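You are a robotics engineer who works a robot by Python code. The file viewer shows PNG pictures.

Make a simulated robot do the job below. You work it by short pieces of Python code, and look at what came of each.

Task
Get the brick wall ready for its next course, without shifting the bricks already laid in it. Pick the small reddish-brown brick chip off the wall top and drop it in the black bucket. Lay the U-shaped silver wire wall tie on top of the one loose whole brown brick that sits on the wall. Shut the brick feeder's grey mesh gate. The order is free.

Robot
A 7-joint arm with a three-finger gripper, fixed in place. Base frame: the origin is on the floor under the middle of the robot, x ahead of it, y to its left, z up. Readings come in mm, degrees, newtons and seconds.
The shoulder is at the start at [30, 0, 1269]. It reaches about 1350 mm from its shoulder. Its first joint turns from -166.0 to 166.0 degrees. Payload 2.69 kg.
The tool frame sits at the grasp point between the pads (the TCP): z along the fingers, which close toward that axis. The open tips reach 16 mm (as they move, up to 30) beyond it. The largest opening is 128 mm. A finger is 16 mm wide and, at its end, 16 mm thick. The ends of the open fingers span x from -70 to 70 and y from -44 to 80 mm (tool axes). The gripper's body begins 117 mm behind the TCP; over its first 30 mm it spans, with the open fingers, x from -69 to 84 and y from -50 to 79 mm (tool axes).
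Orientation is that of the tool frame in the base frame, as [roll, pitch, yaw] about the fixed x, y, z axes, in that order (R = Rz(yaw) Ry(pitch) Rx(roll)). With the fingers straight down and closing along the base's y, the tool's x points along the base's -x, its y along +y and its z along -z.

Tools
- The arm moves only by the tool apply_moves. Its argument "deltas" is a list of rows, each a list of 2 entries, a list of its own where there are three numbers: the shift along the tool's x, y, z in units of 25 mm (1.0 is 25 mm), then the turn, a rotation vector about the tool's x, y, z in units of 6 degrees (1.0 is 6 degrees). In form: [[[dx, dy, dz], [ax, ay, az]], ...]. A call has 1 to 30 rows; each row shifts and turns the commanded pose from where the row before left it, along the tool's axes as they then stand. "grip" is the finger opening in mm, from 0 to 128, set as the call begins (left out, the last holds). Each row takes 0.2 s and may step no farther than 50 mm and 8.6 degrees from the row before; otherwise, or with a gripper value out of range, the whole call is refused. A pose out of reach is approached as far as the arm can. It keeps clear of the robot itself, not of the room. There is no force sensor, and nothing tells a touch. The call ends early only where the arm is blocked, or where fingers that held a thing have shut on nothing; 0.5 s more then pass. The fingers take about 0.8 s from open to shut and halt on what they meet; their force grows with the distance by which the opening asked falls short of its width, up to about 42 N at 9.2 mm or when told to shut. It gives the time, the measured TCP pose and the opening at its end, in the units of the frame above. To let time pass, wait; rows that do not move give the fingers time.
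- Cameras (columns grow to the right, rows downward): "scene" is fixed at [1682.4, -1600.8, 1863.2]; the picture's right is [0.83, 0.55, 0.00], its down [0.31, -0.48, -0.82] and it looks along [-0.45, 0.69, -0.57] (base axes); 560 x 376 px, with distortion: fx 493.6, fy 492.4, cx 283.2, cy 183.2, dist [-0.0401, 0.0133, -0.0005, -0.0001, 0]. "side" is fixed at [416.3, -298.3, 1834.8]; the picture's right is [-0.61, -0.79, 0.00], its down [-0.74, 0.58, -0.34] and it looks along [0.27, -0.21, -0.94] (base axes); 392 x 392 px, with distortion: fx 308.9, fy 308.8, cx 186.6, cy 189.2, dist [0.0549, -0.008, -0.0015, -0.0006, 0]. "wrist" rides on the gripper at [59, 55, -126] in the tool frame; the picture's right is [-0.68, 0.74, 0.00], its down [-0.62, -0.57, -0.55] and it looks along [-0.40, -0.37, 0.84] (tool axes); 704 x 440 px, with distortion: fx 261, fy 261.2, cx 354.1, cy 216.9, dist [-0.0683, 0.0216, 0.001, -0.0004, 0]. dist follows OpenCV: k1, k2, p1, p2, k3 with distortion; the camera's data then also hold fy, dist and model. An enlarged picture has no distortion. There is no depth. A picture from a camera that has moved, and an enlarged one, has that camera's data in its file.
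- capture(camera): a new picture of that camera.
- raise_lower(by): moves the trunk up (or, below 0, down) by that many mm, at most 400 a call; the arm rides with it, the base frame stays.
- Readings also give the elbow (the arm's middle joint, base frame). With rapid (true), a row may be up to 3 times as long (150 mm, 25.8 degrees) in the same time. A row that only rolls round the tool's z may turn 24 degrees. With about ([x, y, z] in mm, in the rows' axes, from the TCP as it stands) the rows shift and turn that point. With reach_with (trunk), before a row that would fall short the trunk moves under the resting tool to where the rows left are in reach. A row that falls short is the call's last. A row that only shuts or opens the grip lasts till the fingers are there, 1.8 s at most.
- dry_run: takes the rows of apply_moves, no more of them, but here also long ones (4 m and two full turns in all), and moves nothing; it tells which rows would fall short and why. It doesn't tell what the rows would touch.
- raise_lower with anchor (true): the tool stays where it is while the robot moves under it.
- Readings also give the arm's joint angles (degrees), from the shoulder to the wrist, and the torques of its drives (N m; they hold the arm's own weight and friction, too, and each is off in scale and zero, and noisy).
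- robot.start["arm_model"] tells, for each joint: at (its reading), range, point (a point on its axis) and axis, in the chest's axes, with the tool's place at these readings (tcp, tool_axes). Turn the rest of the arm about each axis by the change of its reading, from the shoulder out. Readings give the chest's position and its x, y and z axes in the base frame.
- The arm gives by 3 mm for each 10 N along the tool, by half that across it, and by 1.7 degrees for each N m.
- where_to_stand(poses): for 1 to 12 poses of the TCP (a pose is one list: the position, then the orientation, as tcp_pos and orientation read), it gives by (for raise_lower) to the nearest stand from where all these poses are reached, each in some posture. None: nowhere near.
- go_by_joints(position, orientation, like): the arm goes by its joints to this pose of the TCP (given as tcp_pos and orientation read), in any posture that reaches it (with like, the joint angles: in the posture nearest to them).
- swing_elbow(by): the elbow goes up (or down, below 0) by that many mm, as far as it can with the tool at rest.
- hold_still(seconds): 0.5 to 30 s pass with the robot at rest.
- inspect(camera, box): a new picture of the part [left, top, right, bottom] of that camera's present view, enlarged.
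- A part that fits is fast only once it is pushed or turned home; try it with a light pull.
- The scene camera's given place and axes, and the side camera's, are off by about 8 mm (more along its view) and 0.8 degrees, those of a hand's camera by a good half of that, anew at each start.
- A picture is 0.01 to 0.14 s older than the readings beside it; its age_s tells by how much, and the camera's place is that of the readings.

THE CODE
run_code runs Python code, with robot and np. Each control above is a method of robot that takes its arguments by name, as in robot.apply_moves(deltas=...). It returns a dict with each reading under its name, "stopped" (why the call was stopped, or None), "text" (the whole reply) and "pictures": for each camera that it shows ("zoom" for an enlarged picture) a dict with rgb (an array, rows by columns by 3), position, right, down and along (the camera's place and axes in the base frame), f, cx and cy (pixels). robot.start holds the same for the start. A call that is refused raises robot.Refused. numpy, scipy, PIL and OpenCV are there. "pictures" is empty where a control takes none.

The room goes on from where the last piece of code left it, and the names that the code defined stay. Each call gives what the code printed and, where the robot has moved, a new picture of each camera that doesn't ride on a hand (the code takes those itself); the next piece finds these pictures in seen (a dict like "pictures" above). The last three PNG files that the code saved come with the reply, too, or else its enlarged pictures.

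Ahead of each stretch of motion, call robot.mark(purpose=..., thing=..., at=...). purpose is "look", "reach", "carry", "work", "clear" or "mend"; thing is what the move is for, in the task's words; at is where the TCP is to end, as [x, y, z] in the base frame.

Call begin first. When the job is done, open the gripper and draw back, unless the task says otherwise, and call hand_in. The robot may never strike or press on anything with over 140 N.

Request:
begin()

```text
The code runs in /workdir/runs/start0.
time_s: 0.0
tcp_pos: [317.0, -588.1, 1270.7]
orientation: [-180.0, -0.1, 180.0]
finger_gap: 128.0
joint angles: [63.9, 4.3, 23.7, 91.9, 0.0, 60.1, -63.9]
joint torques: [-0.42, -30.5, -30.16, -16.8, 0.08, 0.07, -0.19]
elbow: [112.2, -171.8, 1764.8]
trunk travel left (down, up): [-216.0, 134.0]
chest position: [0.5, 0.3, 1269.6]
chest axes: [[1.0, -0.0001, 0.0], [0.0001, 1.0, 0.0001], [0.0, -0.0001, 1.0]]
at 0 s; pictures: scene, side
```

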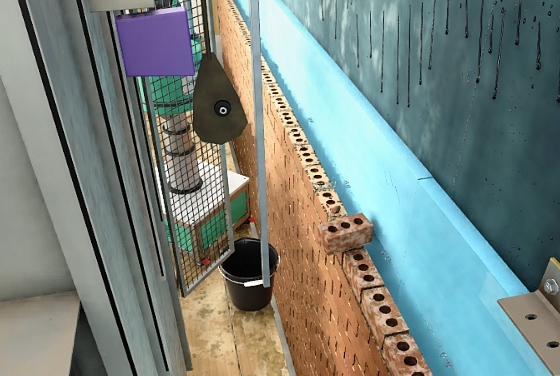

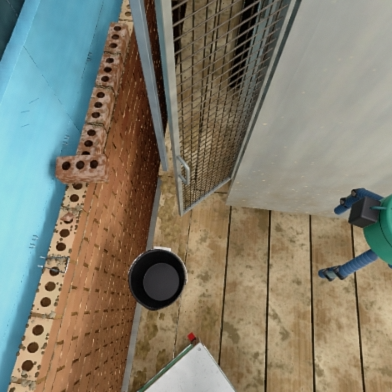

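```python
print(robot.start.keys())
print(robot.start['arm_model'])
print(robot.start['text'])
from PIL import Image
import cv2
def save(p,name,s=1):
    im=Image.fromarray(np.asarray(p['rgb']).astype(np.uint8))
    if s!=1: im=im.resize((int(im.width*s),int(im.height*s)),Image.LANCZOS)
    im.save(name)
w=robot.capture(camera='wrist')
print(w['text'])
W0=w['pictures']['wrist']
print({k:v for k,v in W0.items() if k!='rgb'})
save(W0,'w0.png',2)
S0=robot.capture(camera='scene')['pictures']['scene']; save(S0,'s0.png',2.5)
D0=robot.capture(camera='side')['pictures']['side']; save(D0,'d0.png',2.5)
```

```text
dict_keys(['stopped', 'text', 'time_s', 'tcp_pos', 'orientation', 'finger_gap', 'joint angles', 'joint torques', 'elbow', 'trunk travel left (down, up)', 'chest position', 'chest axes', 'pictures', 'arm_model'])
{'at': [63.92, 4.27, 23.74, 91.89, 0.0, 60.1, -63.91], 'range': [[-164.0, 164.0], [-84.0, 118.0], [-26.0, 95.0], [2.0, 147.0], [-164.0, 164.0], [-115.0, 115.0], [-172.0, 172.0]], 'point': [[29.9, 0.1, -177.7], [29.9, 0.1, 0.3], [39.0, -18.3, 275.1], [113.3, -170.2, 497.3], [185.2, -317.1, 455.2], [317.1, -586.5, 282.7], [317.1, -586.5, 212.7]], 'axis': [[0.0, -0.0001, -1.0], [0.8981, 0.4397, 0.0], [0.8981, 0.4397, 0.0], [0.8981, 0.4397, 0.0], [0.3812, -0.7786, -0.4984], [0.8981, 0.4397, -0.0001], [0.0, -0.0001, -1.0]], 'slides': [False, False, False, False, False, False, False], 'tcp': [317.1, -586.6, 2.7], 'tool_axes': [[-1.0, 0.0001, 0.0], [0.0001, 1.0, -0.0001], [0.0, -0.0001, -1.0]]}
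time_s: 0.0
tcp_pos: [317.0, -588.1, 1270.7]
orientation: [-180.0, -0.1, 180.0]
finger_gap: 128.0
joint angles: [63.9, 4.3, 23.7, 91.9, 0.0, 60.1, -63.9]
joint torques: [-0.42, -30.5, -30.16, -16.8, 0.08, 0.07, -0.19]
elbow: [112.2, -171.8, 1764.8]
trunk travel left (down, up): [-216.0, 134.0]
chest position: [0.5, 0.3, 1269.6]
chest axes: [[1.0, -0.0001, 0.0], [0.0001, 1.0, 0.0001], [0.0, -0.0001, 1.0]]
taken
{'position': array([ 257.6, -532.9, 1398.6]), 'right': array([6.770e-01, 7.359e-01, 7.000e-04]), 'down': array([ 0.6153, -0.5666,  0.548 ]), 'along': array([ 0.4038, -0.3706, -0.8364]), 'f': 261.0, 'cx': 354.1, 'cy': 216.9, 'fy': 261.2, 'dist': array([-0.0683,  0.0216,  0.001 , -0.0004,  0.    ]), 'model': 'radial', 'age_s': 0.043}
at 0 s; pictures: w0.png, s0.png, d0.png
```

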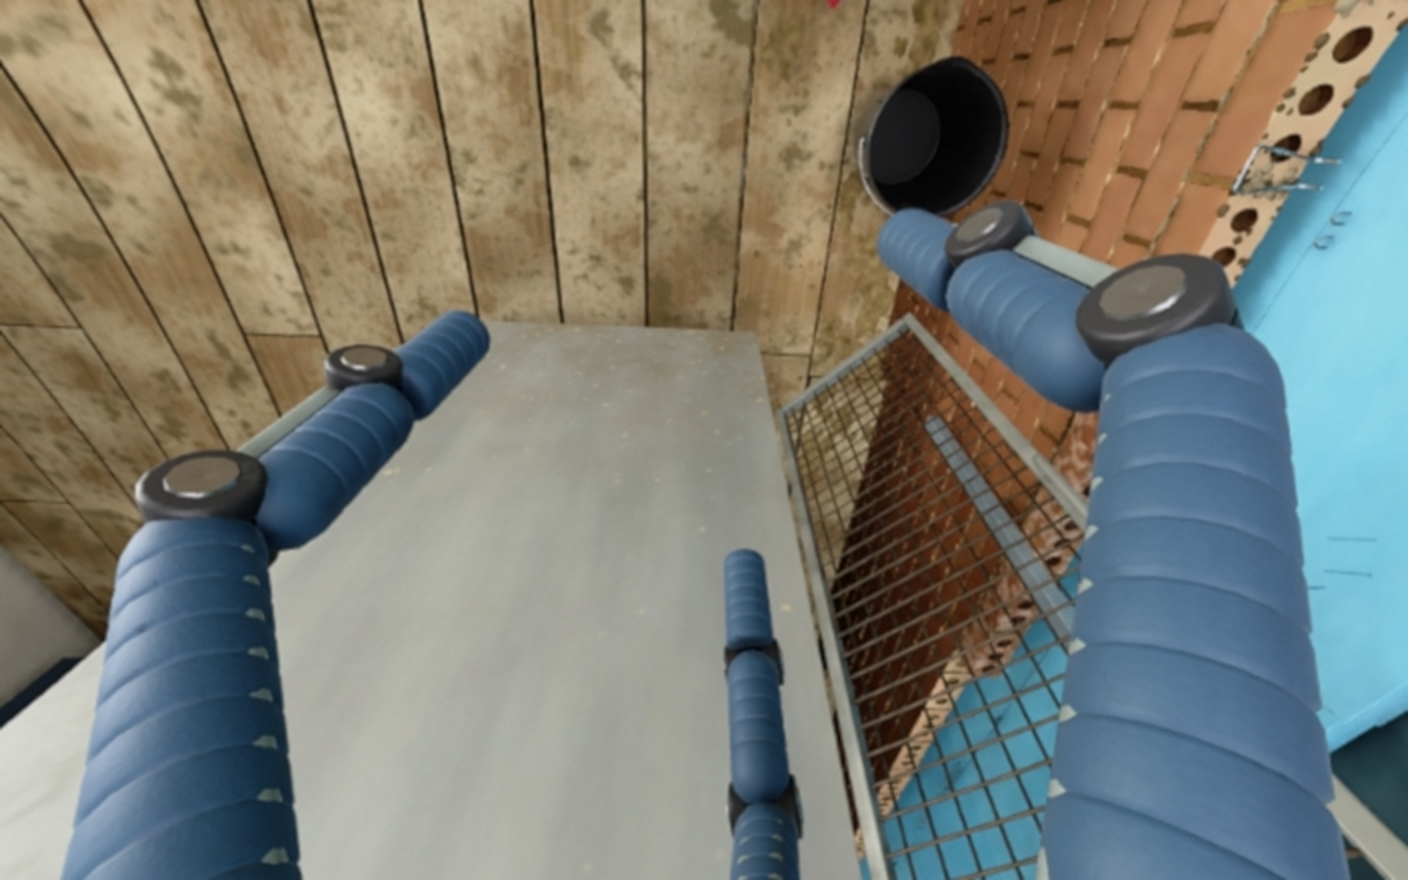

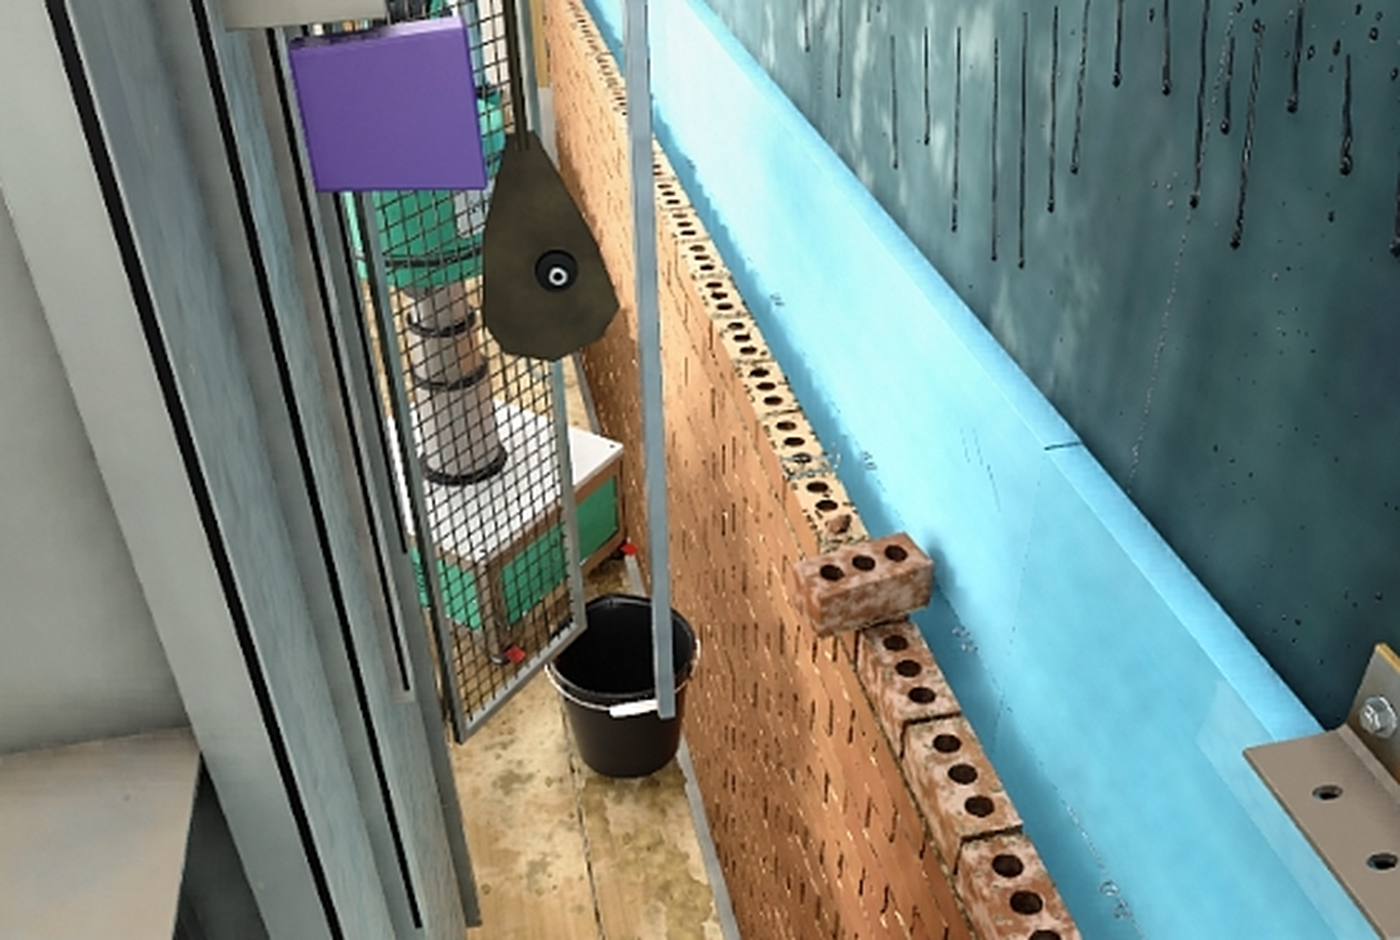

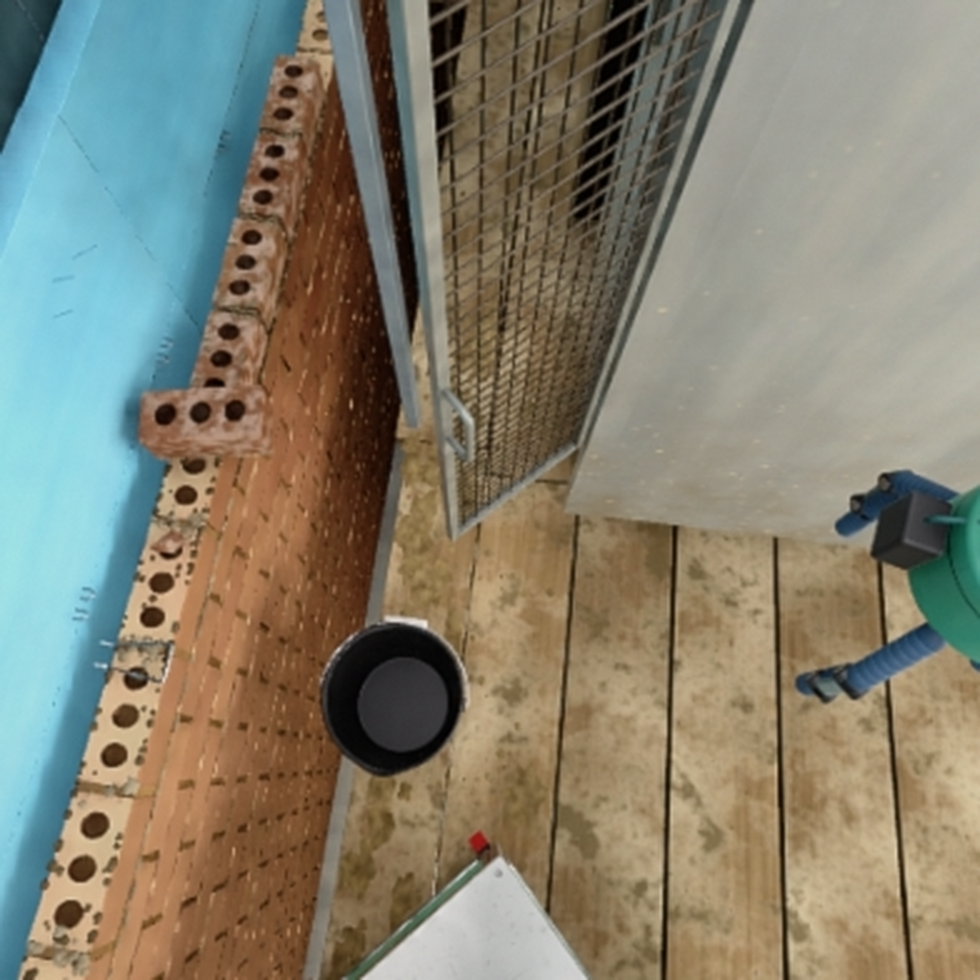

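```python
def zoom(cam,box,name=None,s=1):
    r=robot.inspect(camera=cam,box=box)
    p=r['pictures']['zoom']
    print(p['rgb'].shape,{k:v for k,v in p.items() if k!='rgb'})
    if name: save(p,name,s)
    return p
Zd1=zoom('side',[25,205,95,285],'zd1.png',2)
Zs1=zoom('scene',[295,165,385,260],'zs1.png',2)
Zw1=zoom('wrist',[600,50,690,130],'zw1.png',2)
```

```text
(392, 392, 3) {'position': array([ 416.3, -298.3, 1834.8]), 'right': array([-0.6141, -0.7892,  0.    ]), 'down': array([-0.7416,  0.5771, -0.3421]), 'along': array([ 0.27  , -0.2101, -0.9397]), 'f': 1524.9, 'cx': 813.0, 'cy': -77.5, 'age_s': 0.023}
(375, 560, 3) {'position': array([ 1682.4, -1600.8,  1863.2]), 'right': array([0.8342, 0.5515, 0.    ]), 'down': array([ 0.3146, -0.4758, -0.8213]), 'along': array([-0.453 ,  0.6852, -0.5704]), 'f': 1941.4, 'cx': 56.0, 'cy': 71.7, 'age_s': 0.047}
(442, 704, 3) {'position': array([ 257.6, -532.9, 1398.6]), 'right': array([6.770e-01, 7.359e-01, 7.000e-04]), 'down': array([ 0.6153, -0.5666,  0.548 ]), 'along': array([ 0.4038, -0.3706, -0.8364]), 'f': 1351.0, 'cx': -1236.8, 'cy': 916.5, 'age_s': 0.043}
at 0 s; pictures: zd1.png, zs1.png, zw1.png
```

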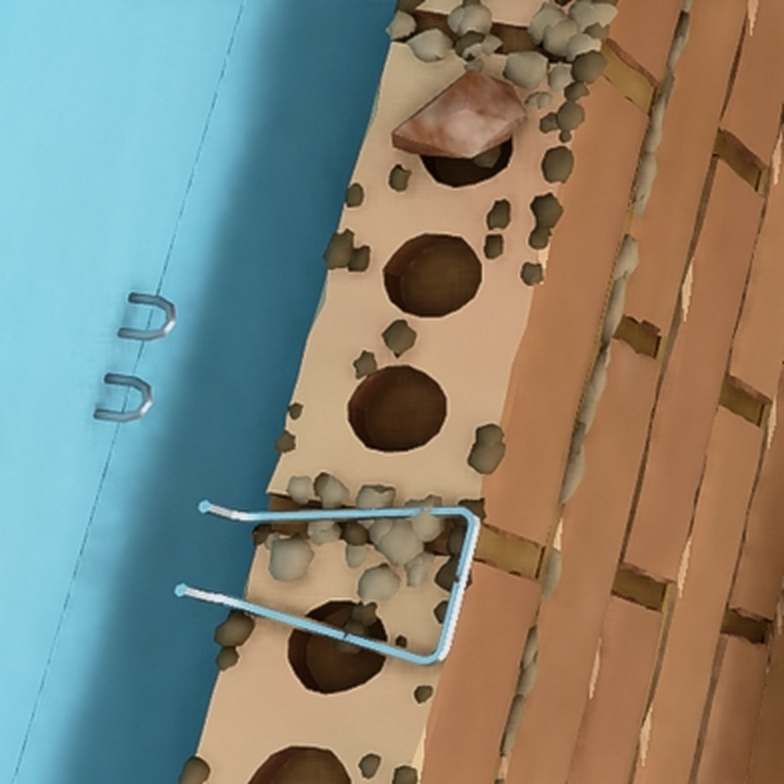

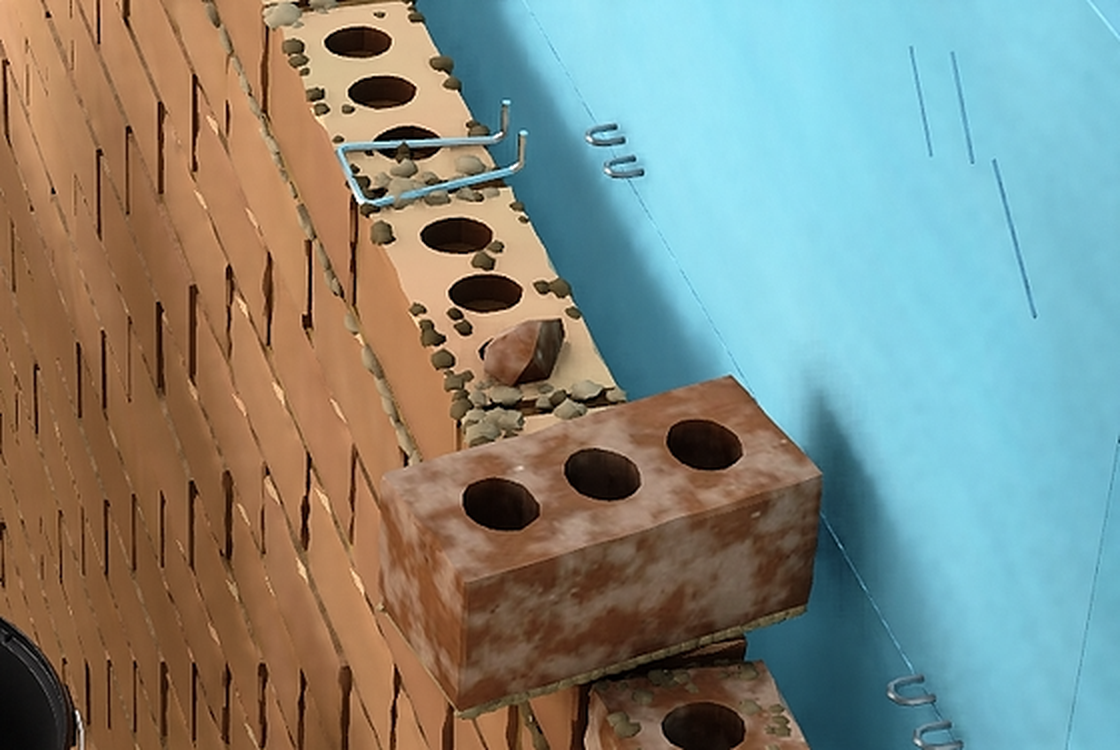

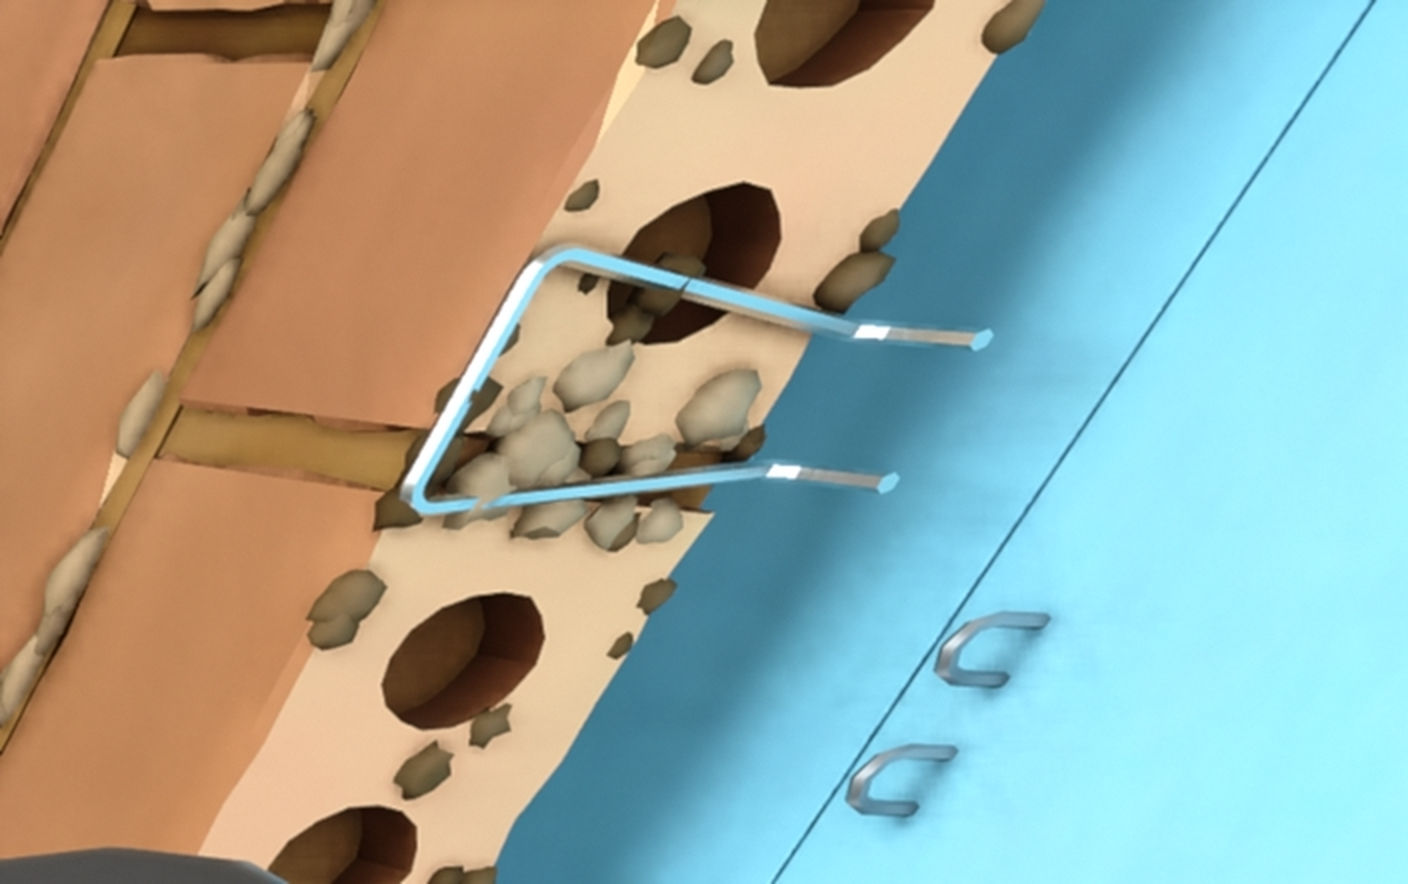

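```python
def ray(p,u,v,s=1):
    # (u,v) in picture scaled by s (pixel centre convention)
    u=(u+0.5)/s-0.5; v=(v+0.5)/s-0.5
    fx=p['f']; fy=p.get('fy',fx)
    if p.get('dist') is not None:
        K=np.array([[fx,0,p['cx']],[0,fy,p['cy']],[0,0,1.]])
        xy=cv2.undistortPointsIter(np.array([[[u,v]]],float),K,np.array(p['dist'],float),None,None,(3,100,1e-9))[0,0]
    else:
        xy=np.array([(u-p['cx'])/fx,(v-p['cy'])/fy])
    d=np.array(p['right'])*xy[0]+np.array(p['down'])*xy[1]+np.array(p['along'])
    return np.array(p['position'],float),d/np.linalg.norm(d)
def tri(*rays):
    A=np.zeros((3,3));b=np.zeros(3)
    for o,d in rays:
        M=np.eye(3)-np.outer(d,d);A+=M;b+=M@o
    x=np.linalg.solve(A,b)
    return x,[float(np.round(np.linalg.norm(np.cross(x-o,d)),1)) for o,d in rays]
def atz(r,z):
    o,d=r; return o+d*(z-o[2])/d[2]
def proj(p,X,s=1):
    X=np.atleast_2d(np.array(X,float))-np.array(p['position'])
    c=np.stack([X@np.array(p['right']),X@np.array(p['down']),X@np.array(p['along'])],1)
    x=c[:,0]/c[:,2];y=c[:,1]/c[:,2]
    if p.get('dist') is not None:
        k1,k2,p1,p2,k3=p['dist'];r2=x*x+y*y;k=1+k1*r2+k2*r2*r2+k3*r2**3
        x,y=x*k+2*p1*x*y+p2*(r2+2*x*x),y*k+p1*(r2+2*y*y)+2*p2*x*y
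    u=x*p['f']+p['cx'];v=y*p.get('fy',p['f'])+p['cy']
    return np.stack([(u+.5)*s-.5,(v+.5)*s-.5],1)
np.set_printoptions(precision=1,suppress=True,linewidth=160)
pts={
'tipA(near brick)':((205,507),(524,133),(888,483)),
'tipB':((181,591),(506,103),(982,339)),
'cornerA':((472,514),(364,203),(413,503)),
'cornerB':((438,658),(340,149),(561,257)),
'bendA':((245,519),(520,168),(765,470)),
'bendB':((222,602),(501,137),(855,330)),
'hole1':((397,408),(456,235),(464,661)),
'hole0':((338,646),(405,143),(694,263)),
}
for k,(a,b,c) in pts.items():
    ra,rb,rc=ray(Zd1,*a,2),ray(Zs1,*b,2),ray(Zw1,*c,2)
    print(k,tri(ra,rb,rc),'| ds',tri(ra,rb),'| dw',tri(ra,rc),'| sw',tri(rb,rc))
```

```text
tipA(near brick) (array([889.6,  30.5, 633.4]), [8.0, 11.9, 11.8]) | ds (array([885.1,  36. , 620.4]), [5.9, 5.9]) | dw (array([881.4,  26.4, 654.8]), [6.7, 6.7]) | sw (array([892.1,  22.4, 638. ]), [10.4, 10.4])
tipB (array([866.7,  52.9, 633.3]), [8.2, 12.9, 12.1]) | ds (array([861.9,  58.7, 619.8]), [6.7, 6.7]) | dw (array([859.5,  49. , 654.4]), [6.8, 6.8]) | sw (array([869.1,  44.1, 638.1]), [11.0, 11.0])
cornerA (array([832. , -44.2, 607.5]), [7.7, 13.0, 12.6]) | ds (array([826.9, -40. , 594.2]), [6.4, 6.4]) | dw (array([823.7, -47.7, 632.5]), [6.3, 6.3]) | sw (array([834.7, -51.7, 612.2]), [11.6, 11.6])
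cornerB (array([793. ,  -4.7, 607.4]), [7.7, 13.7, 13.8]) | ds (array([787.3,  -0.1, 592.6]), [6.1, 6.1]) | dw (array([783.4, -10.5, 636.9]), [6.3, 6.3]) | sw (array([796.2, -12. , 612.1]), [12.6, 12.6])
bendA (array([887.3,  28.8, 607.2]), [8.1, 9.1, 10.9]) | ds (array([882.8,  34.5, 595. ]), [3.7, 3.7]) | dw (array([878.2,  23.4, 628.9]), [7.1, 7.1]) | sw (array([890.6,  21.4, 611.9]), [8.3, 8.3])
bendB (array([864. ,  50.9, 607.7]), [8.3, 10.2, 11.4]) | ds (array([859.1,  57. , 594.9]), [4.6, 4.6]) | dw (array([855.8,  45.7, 629.4]), [7.3, 7.3]) | sw (array([867.2,  42.7, 612.7]), [9.1, 9.1])
hole1 (array([888. , -41.1, 605.1]), [7.4, 11.7, 11.7]) | ds (array([883.5, -36.8, 592.5]), [5.7, 5.7]) | dw (array([878.8, -44.6, 628.6]), [6.2, 6.2]) | sw (array([890.5, -48.2, 609.5]), [10.5, 10.5])
hole0 (array([820.1,  23.2, 605.2]), [7.8, 13.5, 12.3]) | ds (array([815. ,  28.1, 591.7]), [7.1, 7.1]) | dw (array([813.8,  19.9, 627.4]), [6.3, 6.3]) | sw (array([822.5,  14.8, 610. ]), [11.6, 11.6])
at 0 s; pictures: none, as the robot has not moved
```

```python
Zd2=zoom('side',[130,110,260,240],'zd2.png',2.5)
Zd3=zoom('side',[110,0,310,200],'zd3.png',2.5)
Zs2=zoom('scene',[150,190,300,320],'zs2.png',2.5)
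```

```text
(392, 392, 3) {'position': array([ 416.3, -298.3, 1834.8]), 'right': array([-0.6, -0.8,  0. ]), 'down': array([-0.7,  0.6, -0.3]), 'along': array([ 0.3, -0.2, -0.9]), 'f': 934.1, 'cx': 170.6, 'cy': 238.2, 'age_s': 0.023}
(392, 392, 3) {'position': array([ 416.3, -298.3, 1834.8]), 'right': array([-0.6, -0.8,  0. ]), 'down': array([-0.7,  0.6, -0.3]), 'along': array([ 0.3, -0.2, -0.9]), 'f': 609.0, 'cx': 150.4, 'cy': 367.9, 'age_s': 0.023}
(375, 560, 3) {'position': array([ 1682.4, -1600.8,  1863.2]), 'right': array([0.8, 0.6, 0. ]), 'down': array([ 0.3, -0.5, -0.8]), 'along': array([-0.5,  0.7, -0.6]), 'f': 1412.3, 'cx': 447.5, 'cy': -19.5, 'age_s': 0.047}
at 0 s; pictures: zd2.png, zd3.png, zs2.png
```

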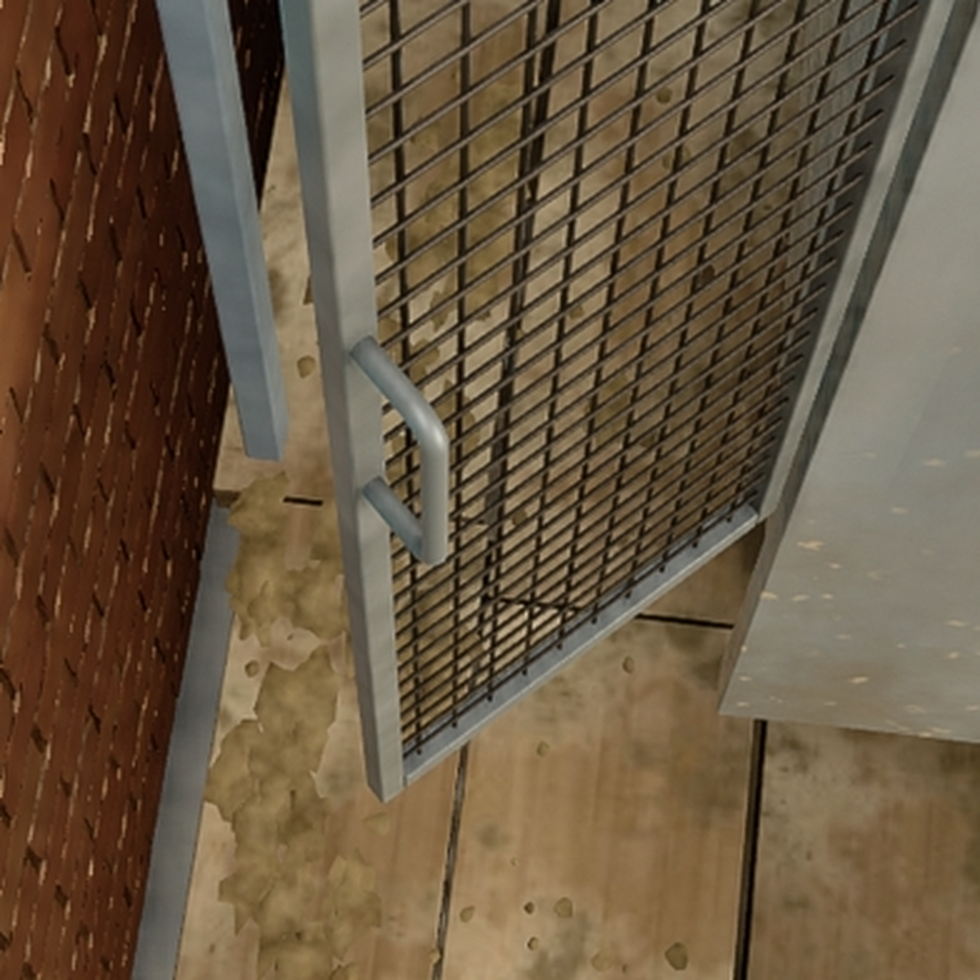

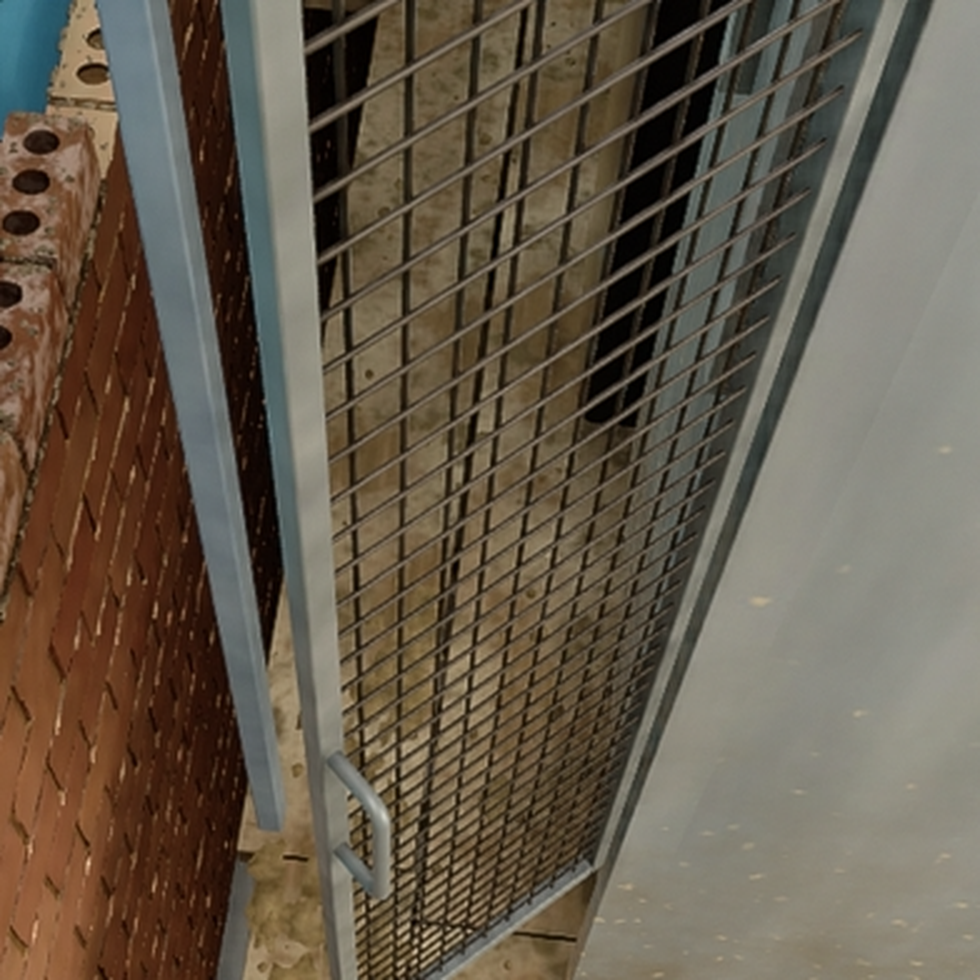

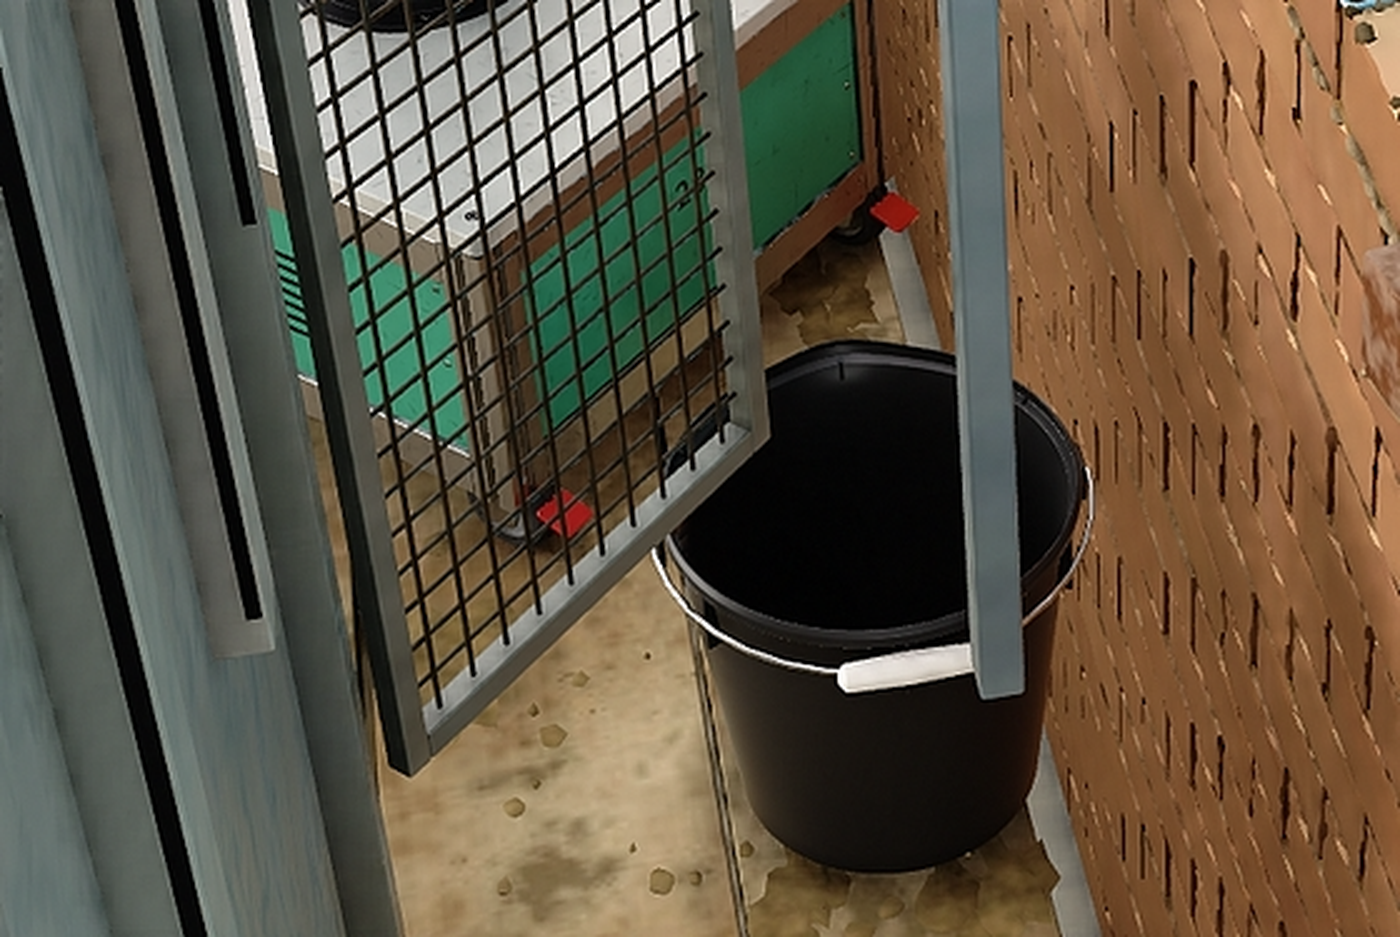

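```python
Zs3=zoom('scene',[100,0,300,160],'zs3.png',2.5)
Zw2=zoom('wrist',[370,140,560,330],'zw2.png',2)
Zw3=zoom('wrist',[380,290,560,440],'zw3.png',2)
```

```text
(375, 560, 3) {'position': array([ 1682.4, -1600.8,  1863.2]), 'right': array([0.8, 0.6, 0. ]), 'down': array([ 0.3, -0.5, -0.8]), 'along': array([-0.5,  0.7, -0.6]), 'f': 1143.1, 'cx': 474.5, 'cy': 429.3, 'age_s': 0.047}
(442, 704, 3) {'position': array([ 257.6, -532.9, 1398.6]), 'right': array([0.7, 0.7, 0. ]), 'down': array([ 0.6, -0.6,  0.5]), 'along': array([ 0.4, -0.4, -0.8]), 'f': 581.5, 'cx': 94.4, 'cy': 178.9, 'age_s': 0.043}
(442, 704, 3) {'position': array([ 257.6, -532.9, 1398.6]), 'right': array([0.7, 0.7, 0. ]), 'down': array([ 0.6, -0.6,  0.5]), 'along': array([ 0.4, -0.4, -0.8]), 'f': 714.0, 'cx': 18.8, 'cy': -201.1, 'age_s': 0.043}
at 0 s; pictures: zs3.png, zw2.png, zw3.png
```

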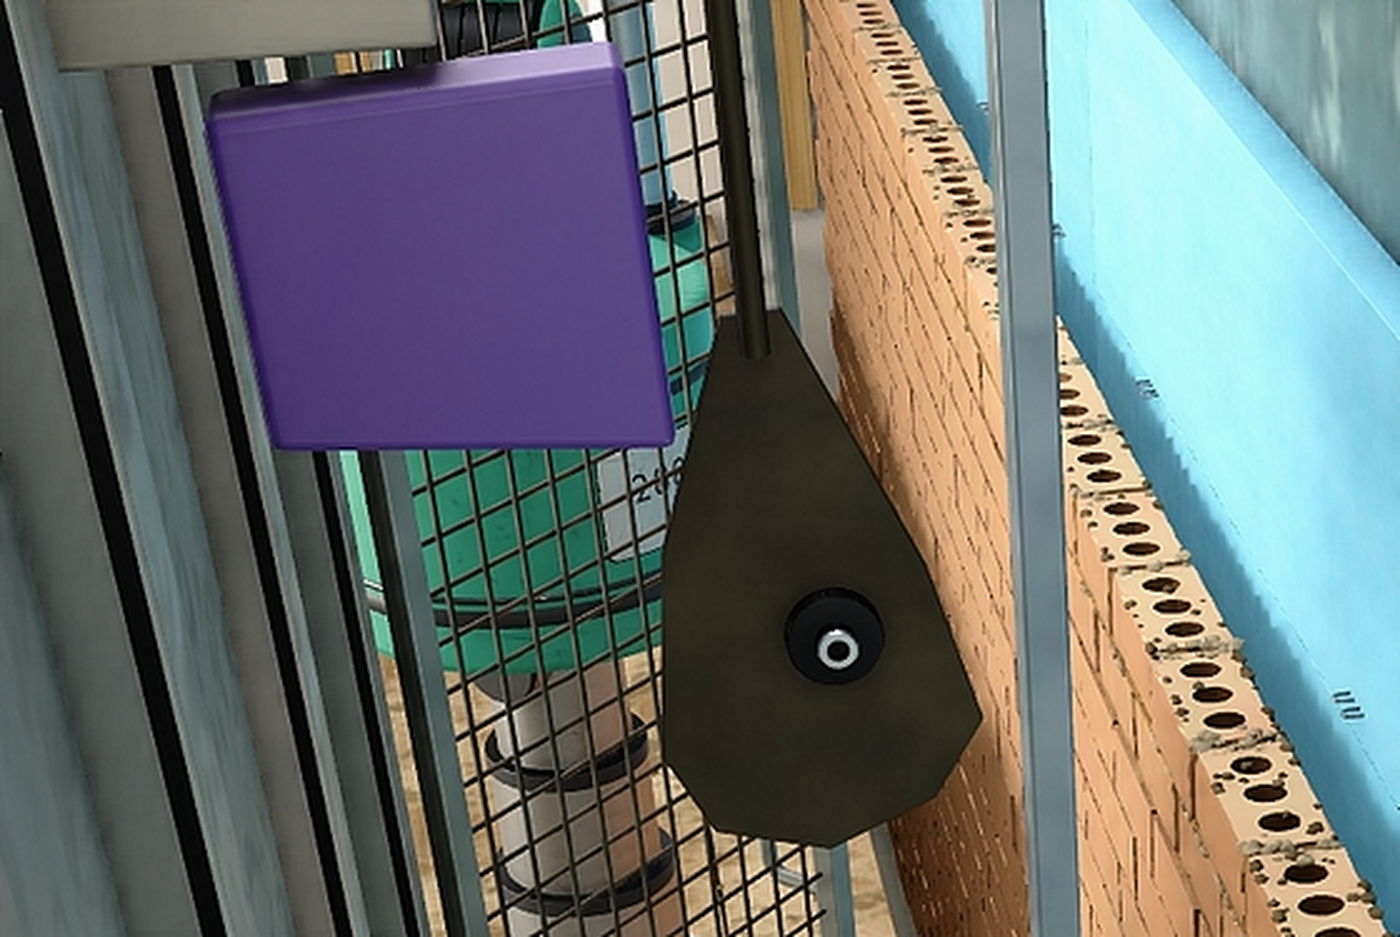

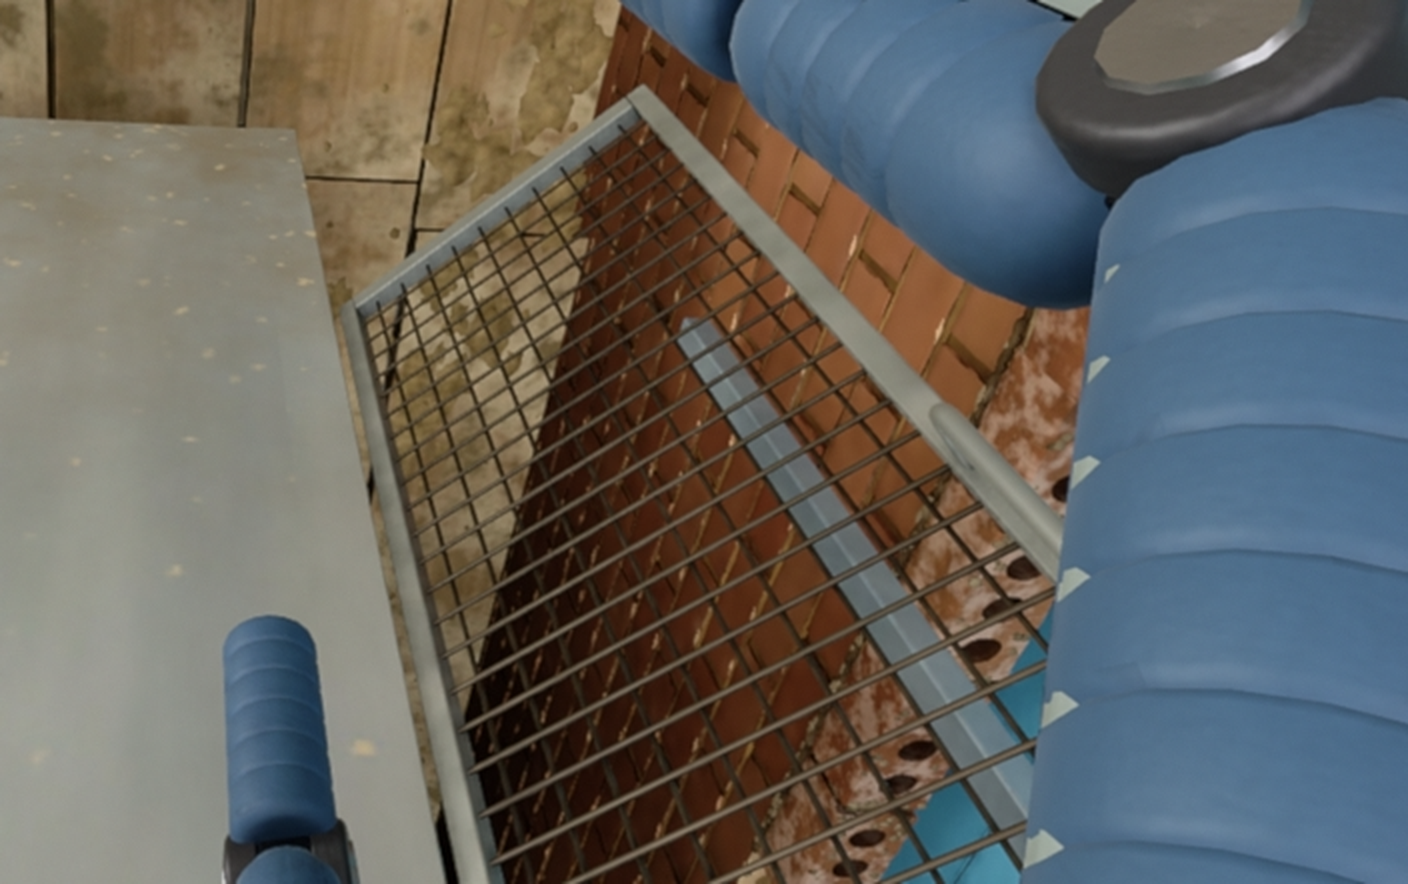

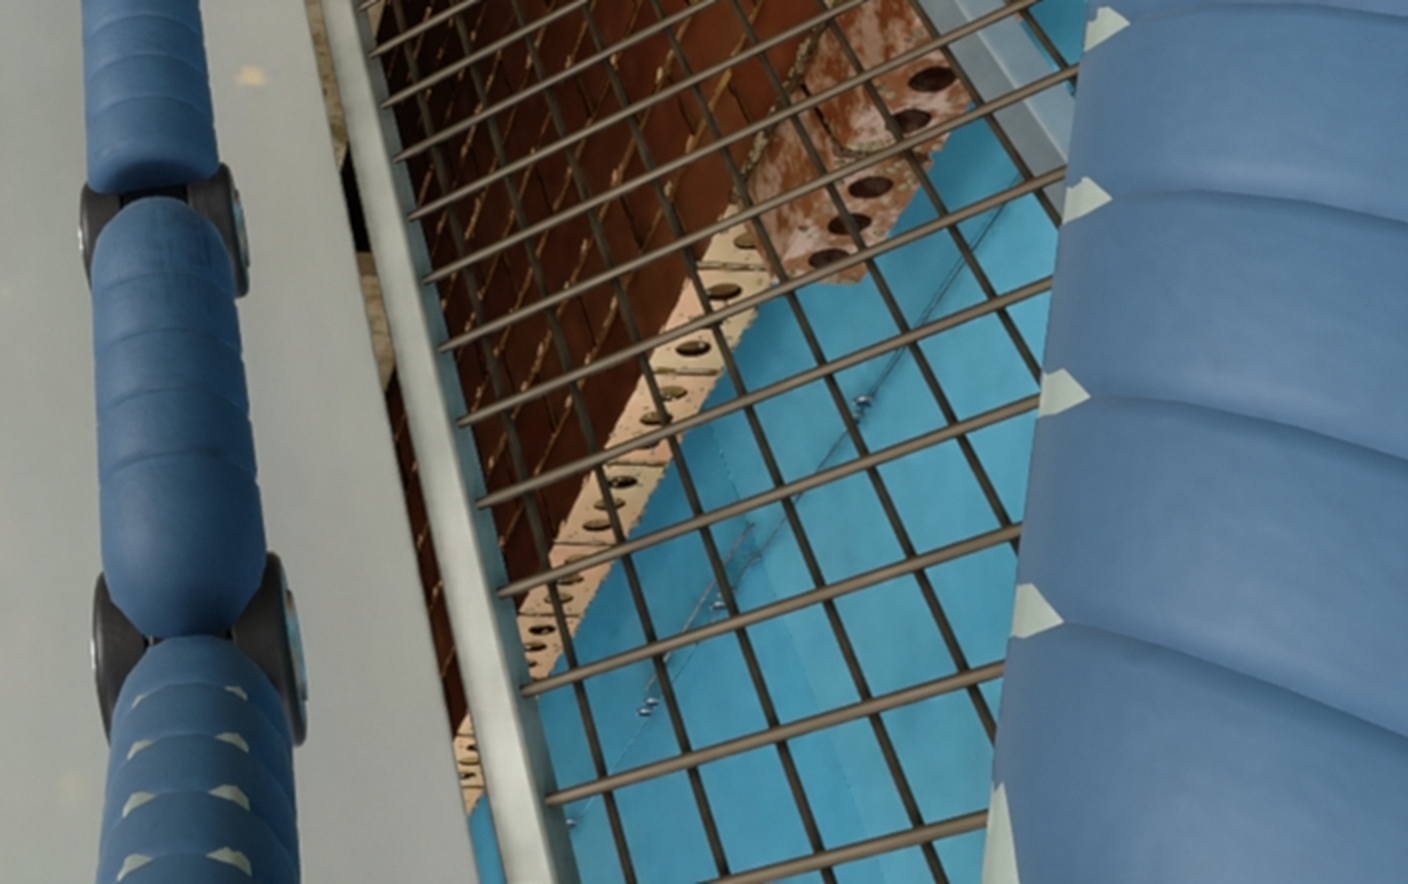

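```python
print('free',tri(ray(Zd2,385,801,2.5),ray(Zw2,643,85,2),ray(Zs2,769,437,2.5)))
print('hinge',tri(ray(Zd2,773,515,2.5),ray(Zw2,343,306,2),ray(Zs2,390,765,2.5)))
print('post',tri(ray(Zd2,279,461,2.5),ray(Zw2,686,317,2),ray(Zs2,975,680,2.5)))
print('panel',tri(ray(Zd2,720,713,2.5),ray(Zw2,294,130,2)))
print('caster',tri(ray(D0,479,841,2.5),ray(Zs2,565,512,2.5)))
print('handle low',tri(ray(Zd2,372,487,2.5),ray(Zw2,940,415,2)))
Zd4=zoom('side',[45,140,120,200],'zd4.png',2.5)
Zd5=zoom('side',[120,240,220,355],'zd5.png',2.5)
Zw4=zoom('wrist',[400,0,520,115],'zw4.png',2)
```

```text
free (array([ 717.5, -492.6,  529.5]), [10.2, 10.9, 4.1])
hinge (array([ 713.4, -785.9,  532.8]), [9.3, 12.1, 5.4])
post (array([ 922.6, -574.6,  532. ]), [7.6, 12.8, 8.6])
panel (array([ 676.5, -766.3,  245.3]), [2.7, 2.7])
caster (array([ 268.9, -215.9,    8.6]), [0.3, 0.3])
handle low (array([ 709.2, -496.5,  981.6]), [3.8, 3.8])
(392, 392, 3) {'position': array([ 416.3, -298.3, 1834.8]), 'right': array([-0.6, -0.8,  0. ]), 'down': array([-0.7,  0.6, -0.3]), 'along': array([ 0.3, -0.2, -0.9]), 'f': 1643.3, 'cx': 744.6, 'cy': 297.5, 'age_s': 0.023}
(392, 392, 3) {'position': array([ 416.3, -298.3, 1834.8]), 'right': array([-0.6, -0.8,  0. ]), 'down': array([-0.7,  0.6, -0.3]), 'along': array([ 0.3, -0.2, -0.9]), 'f': 1070.3, 'cx': 253.0, 'cy': -175.5, 'age_s': 0.023}
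(442, 704, 3) {'position': array([ 257.6, -532.9, 1398.6]), 'right': array([0.7, 0.7, 0. ]), 'down': array([ 0.6, -0.6,  0.5]), 'along': array([ 0.4, -0.4, -0.8]), 'f': 913.8, 'cx': -36.7, 'cy': 802.8, 'age_s': 0.043}
at 0 s; pictures: zd4.png, zd5.png, zw4.png
```

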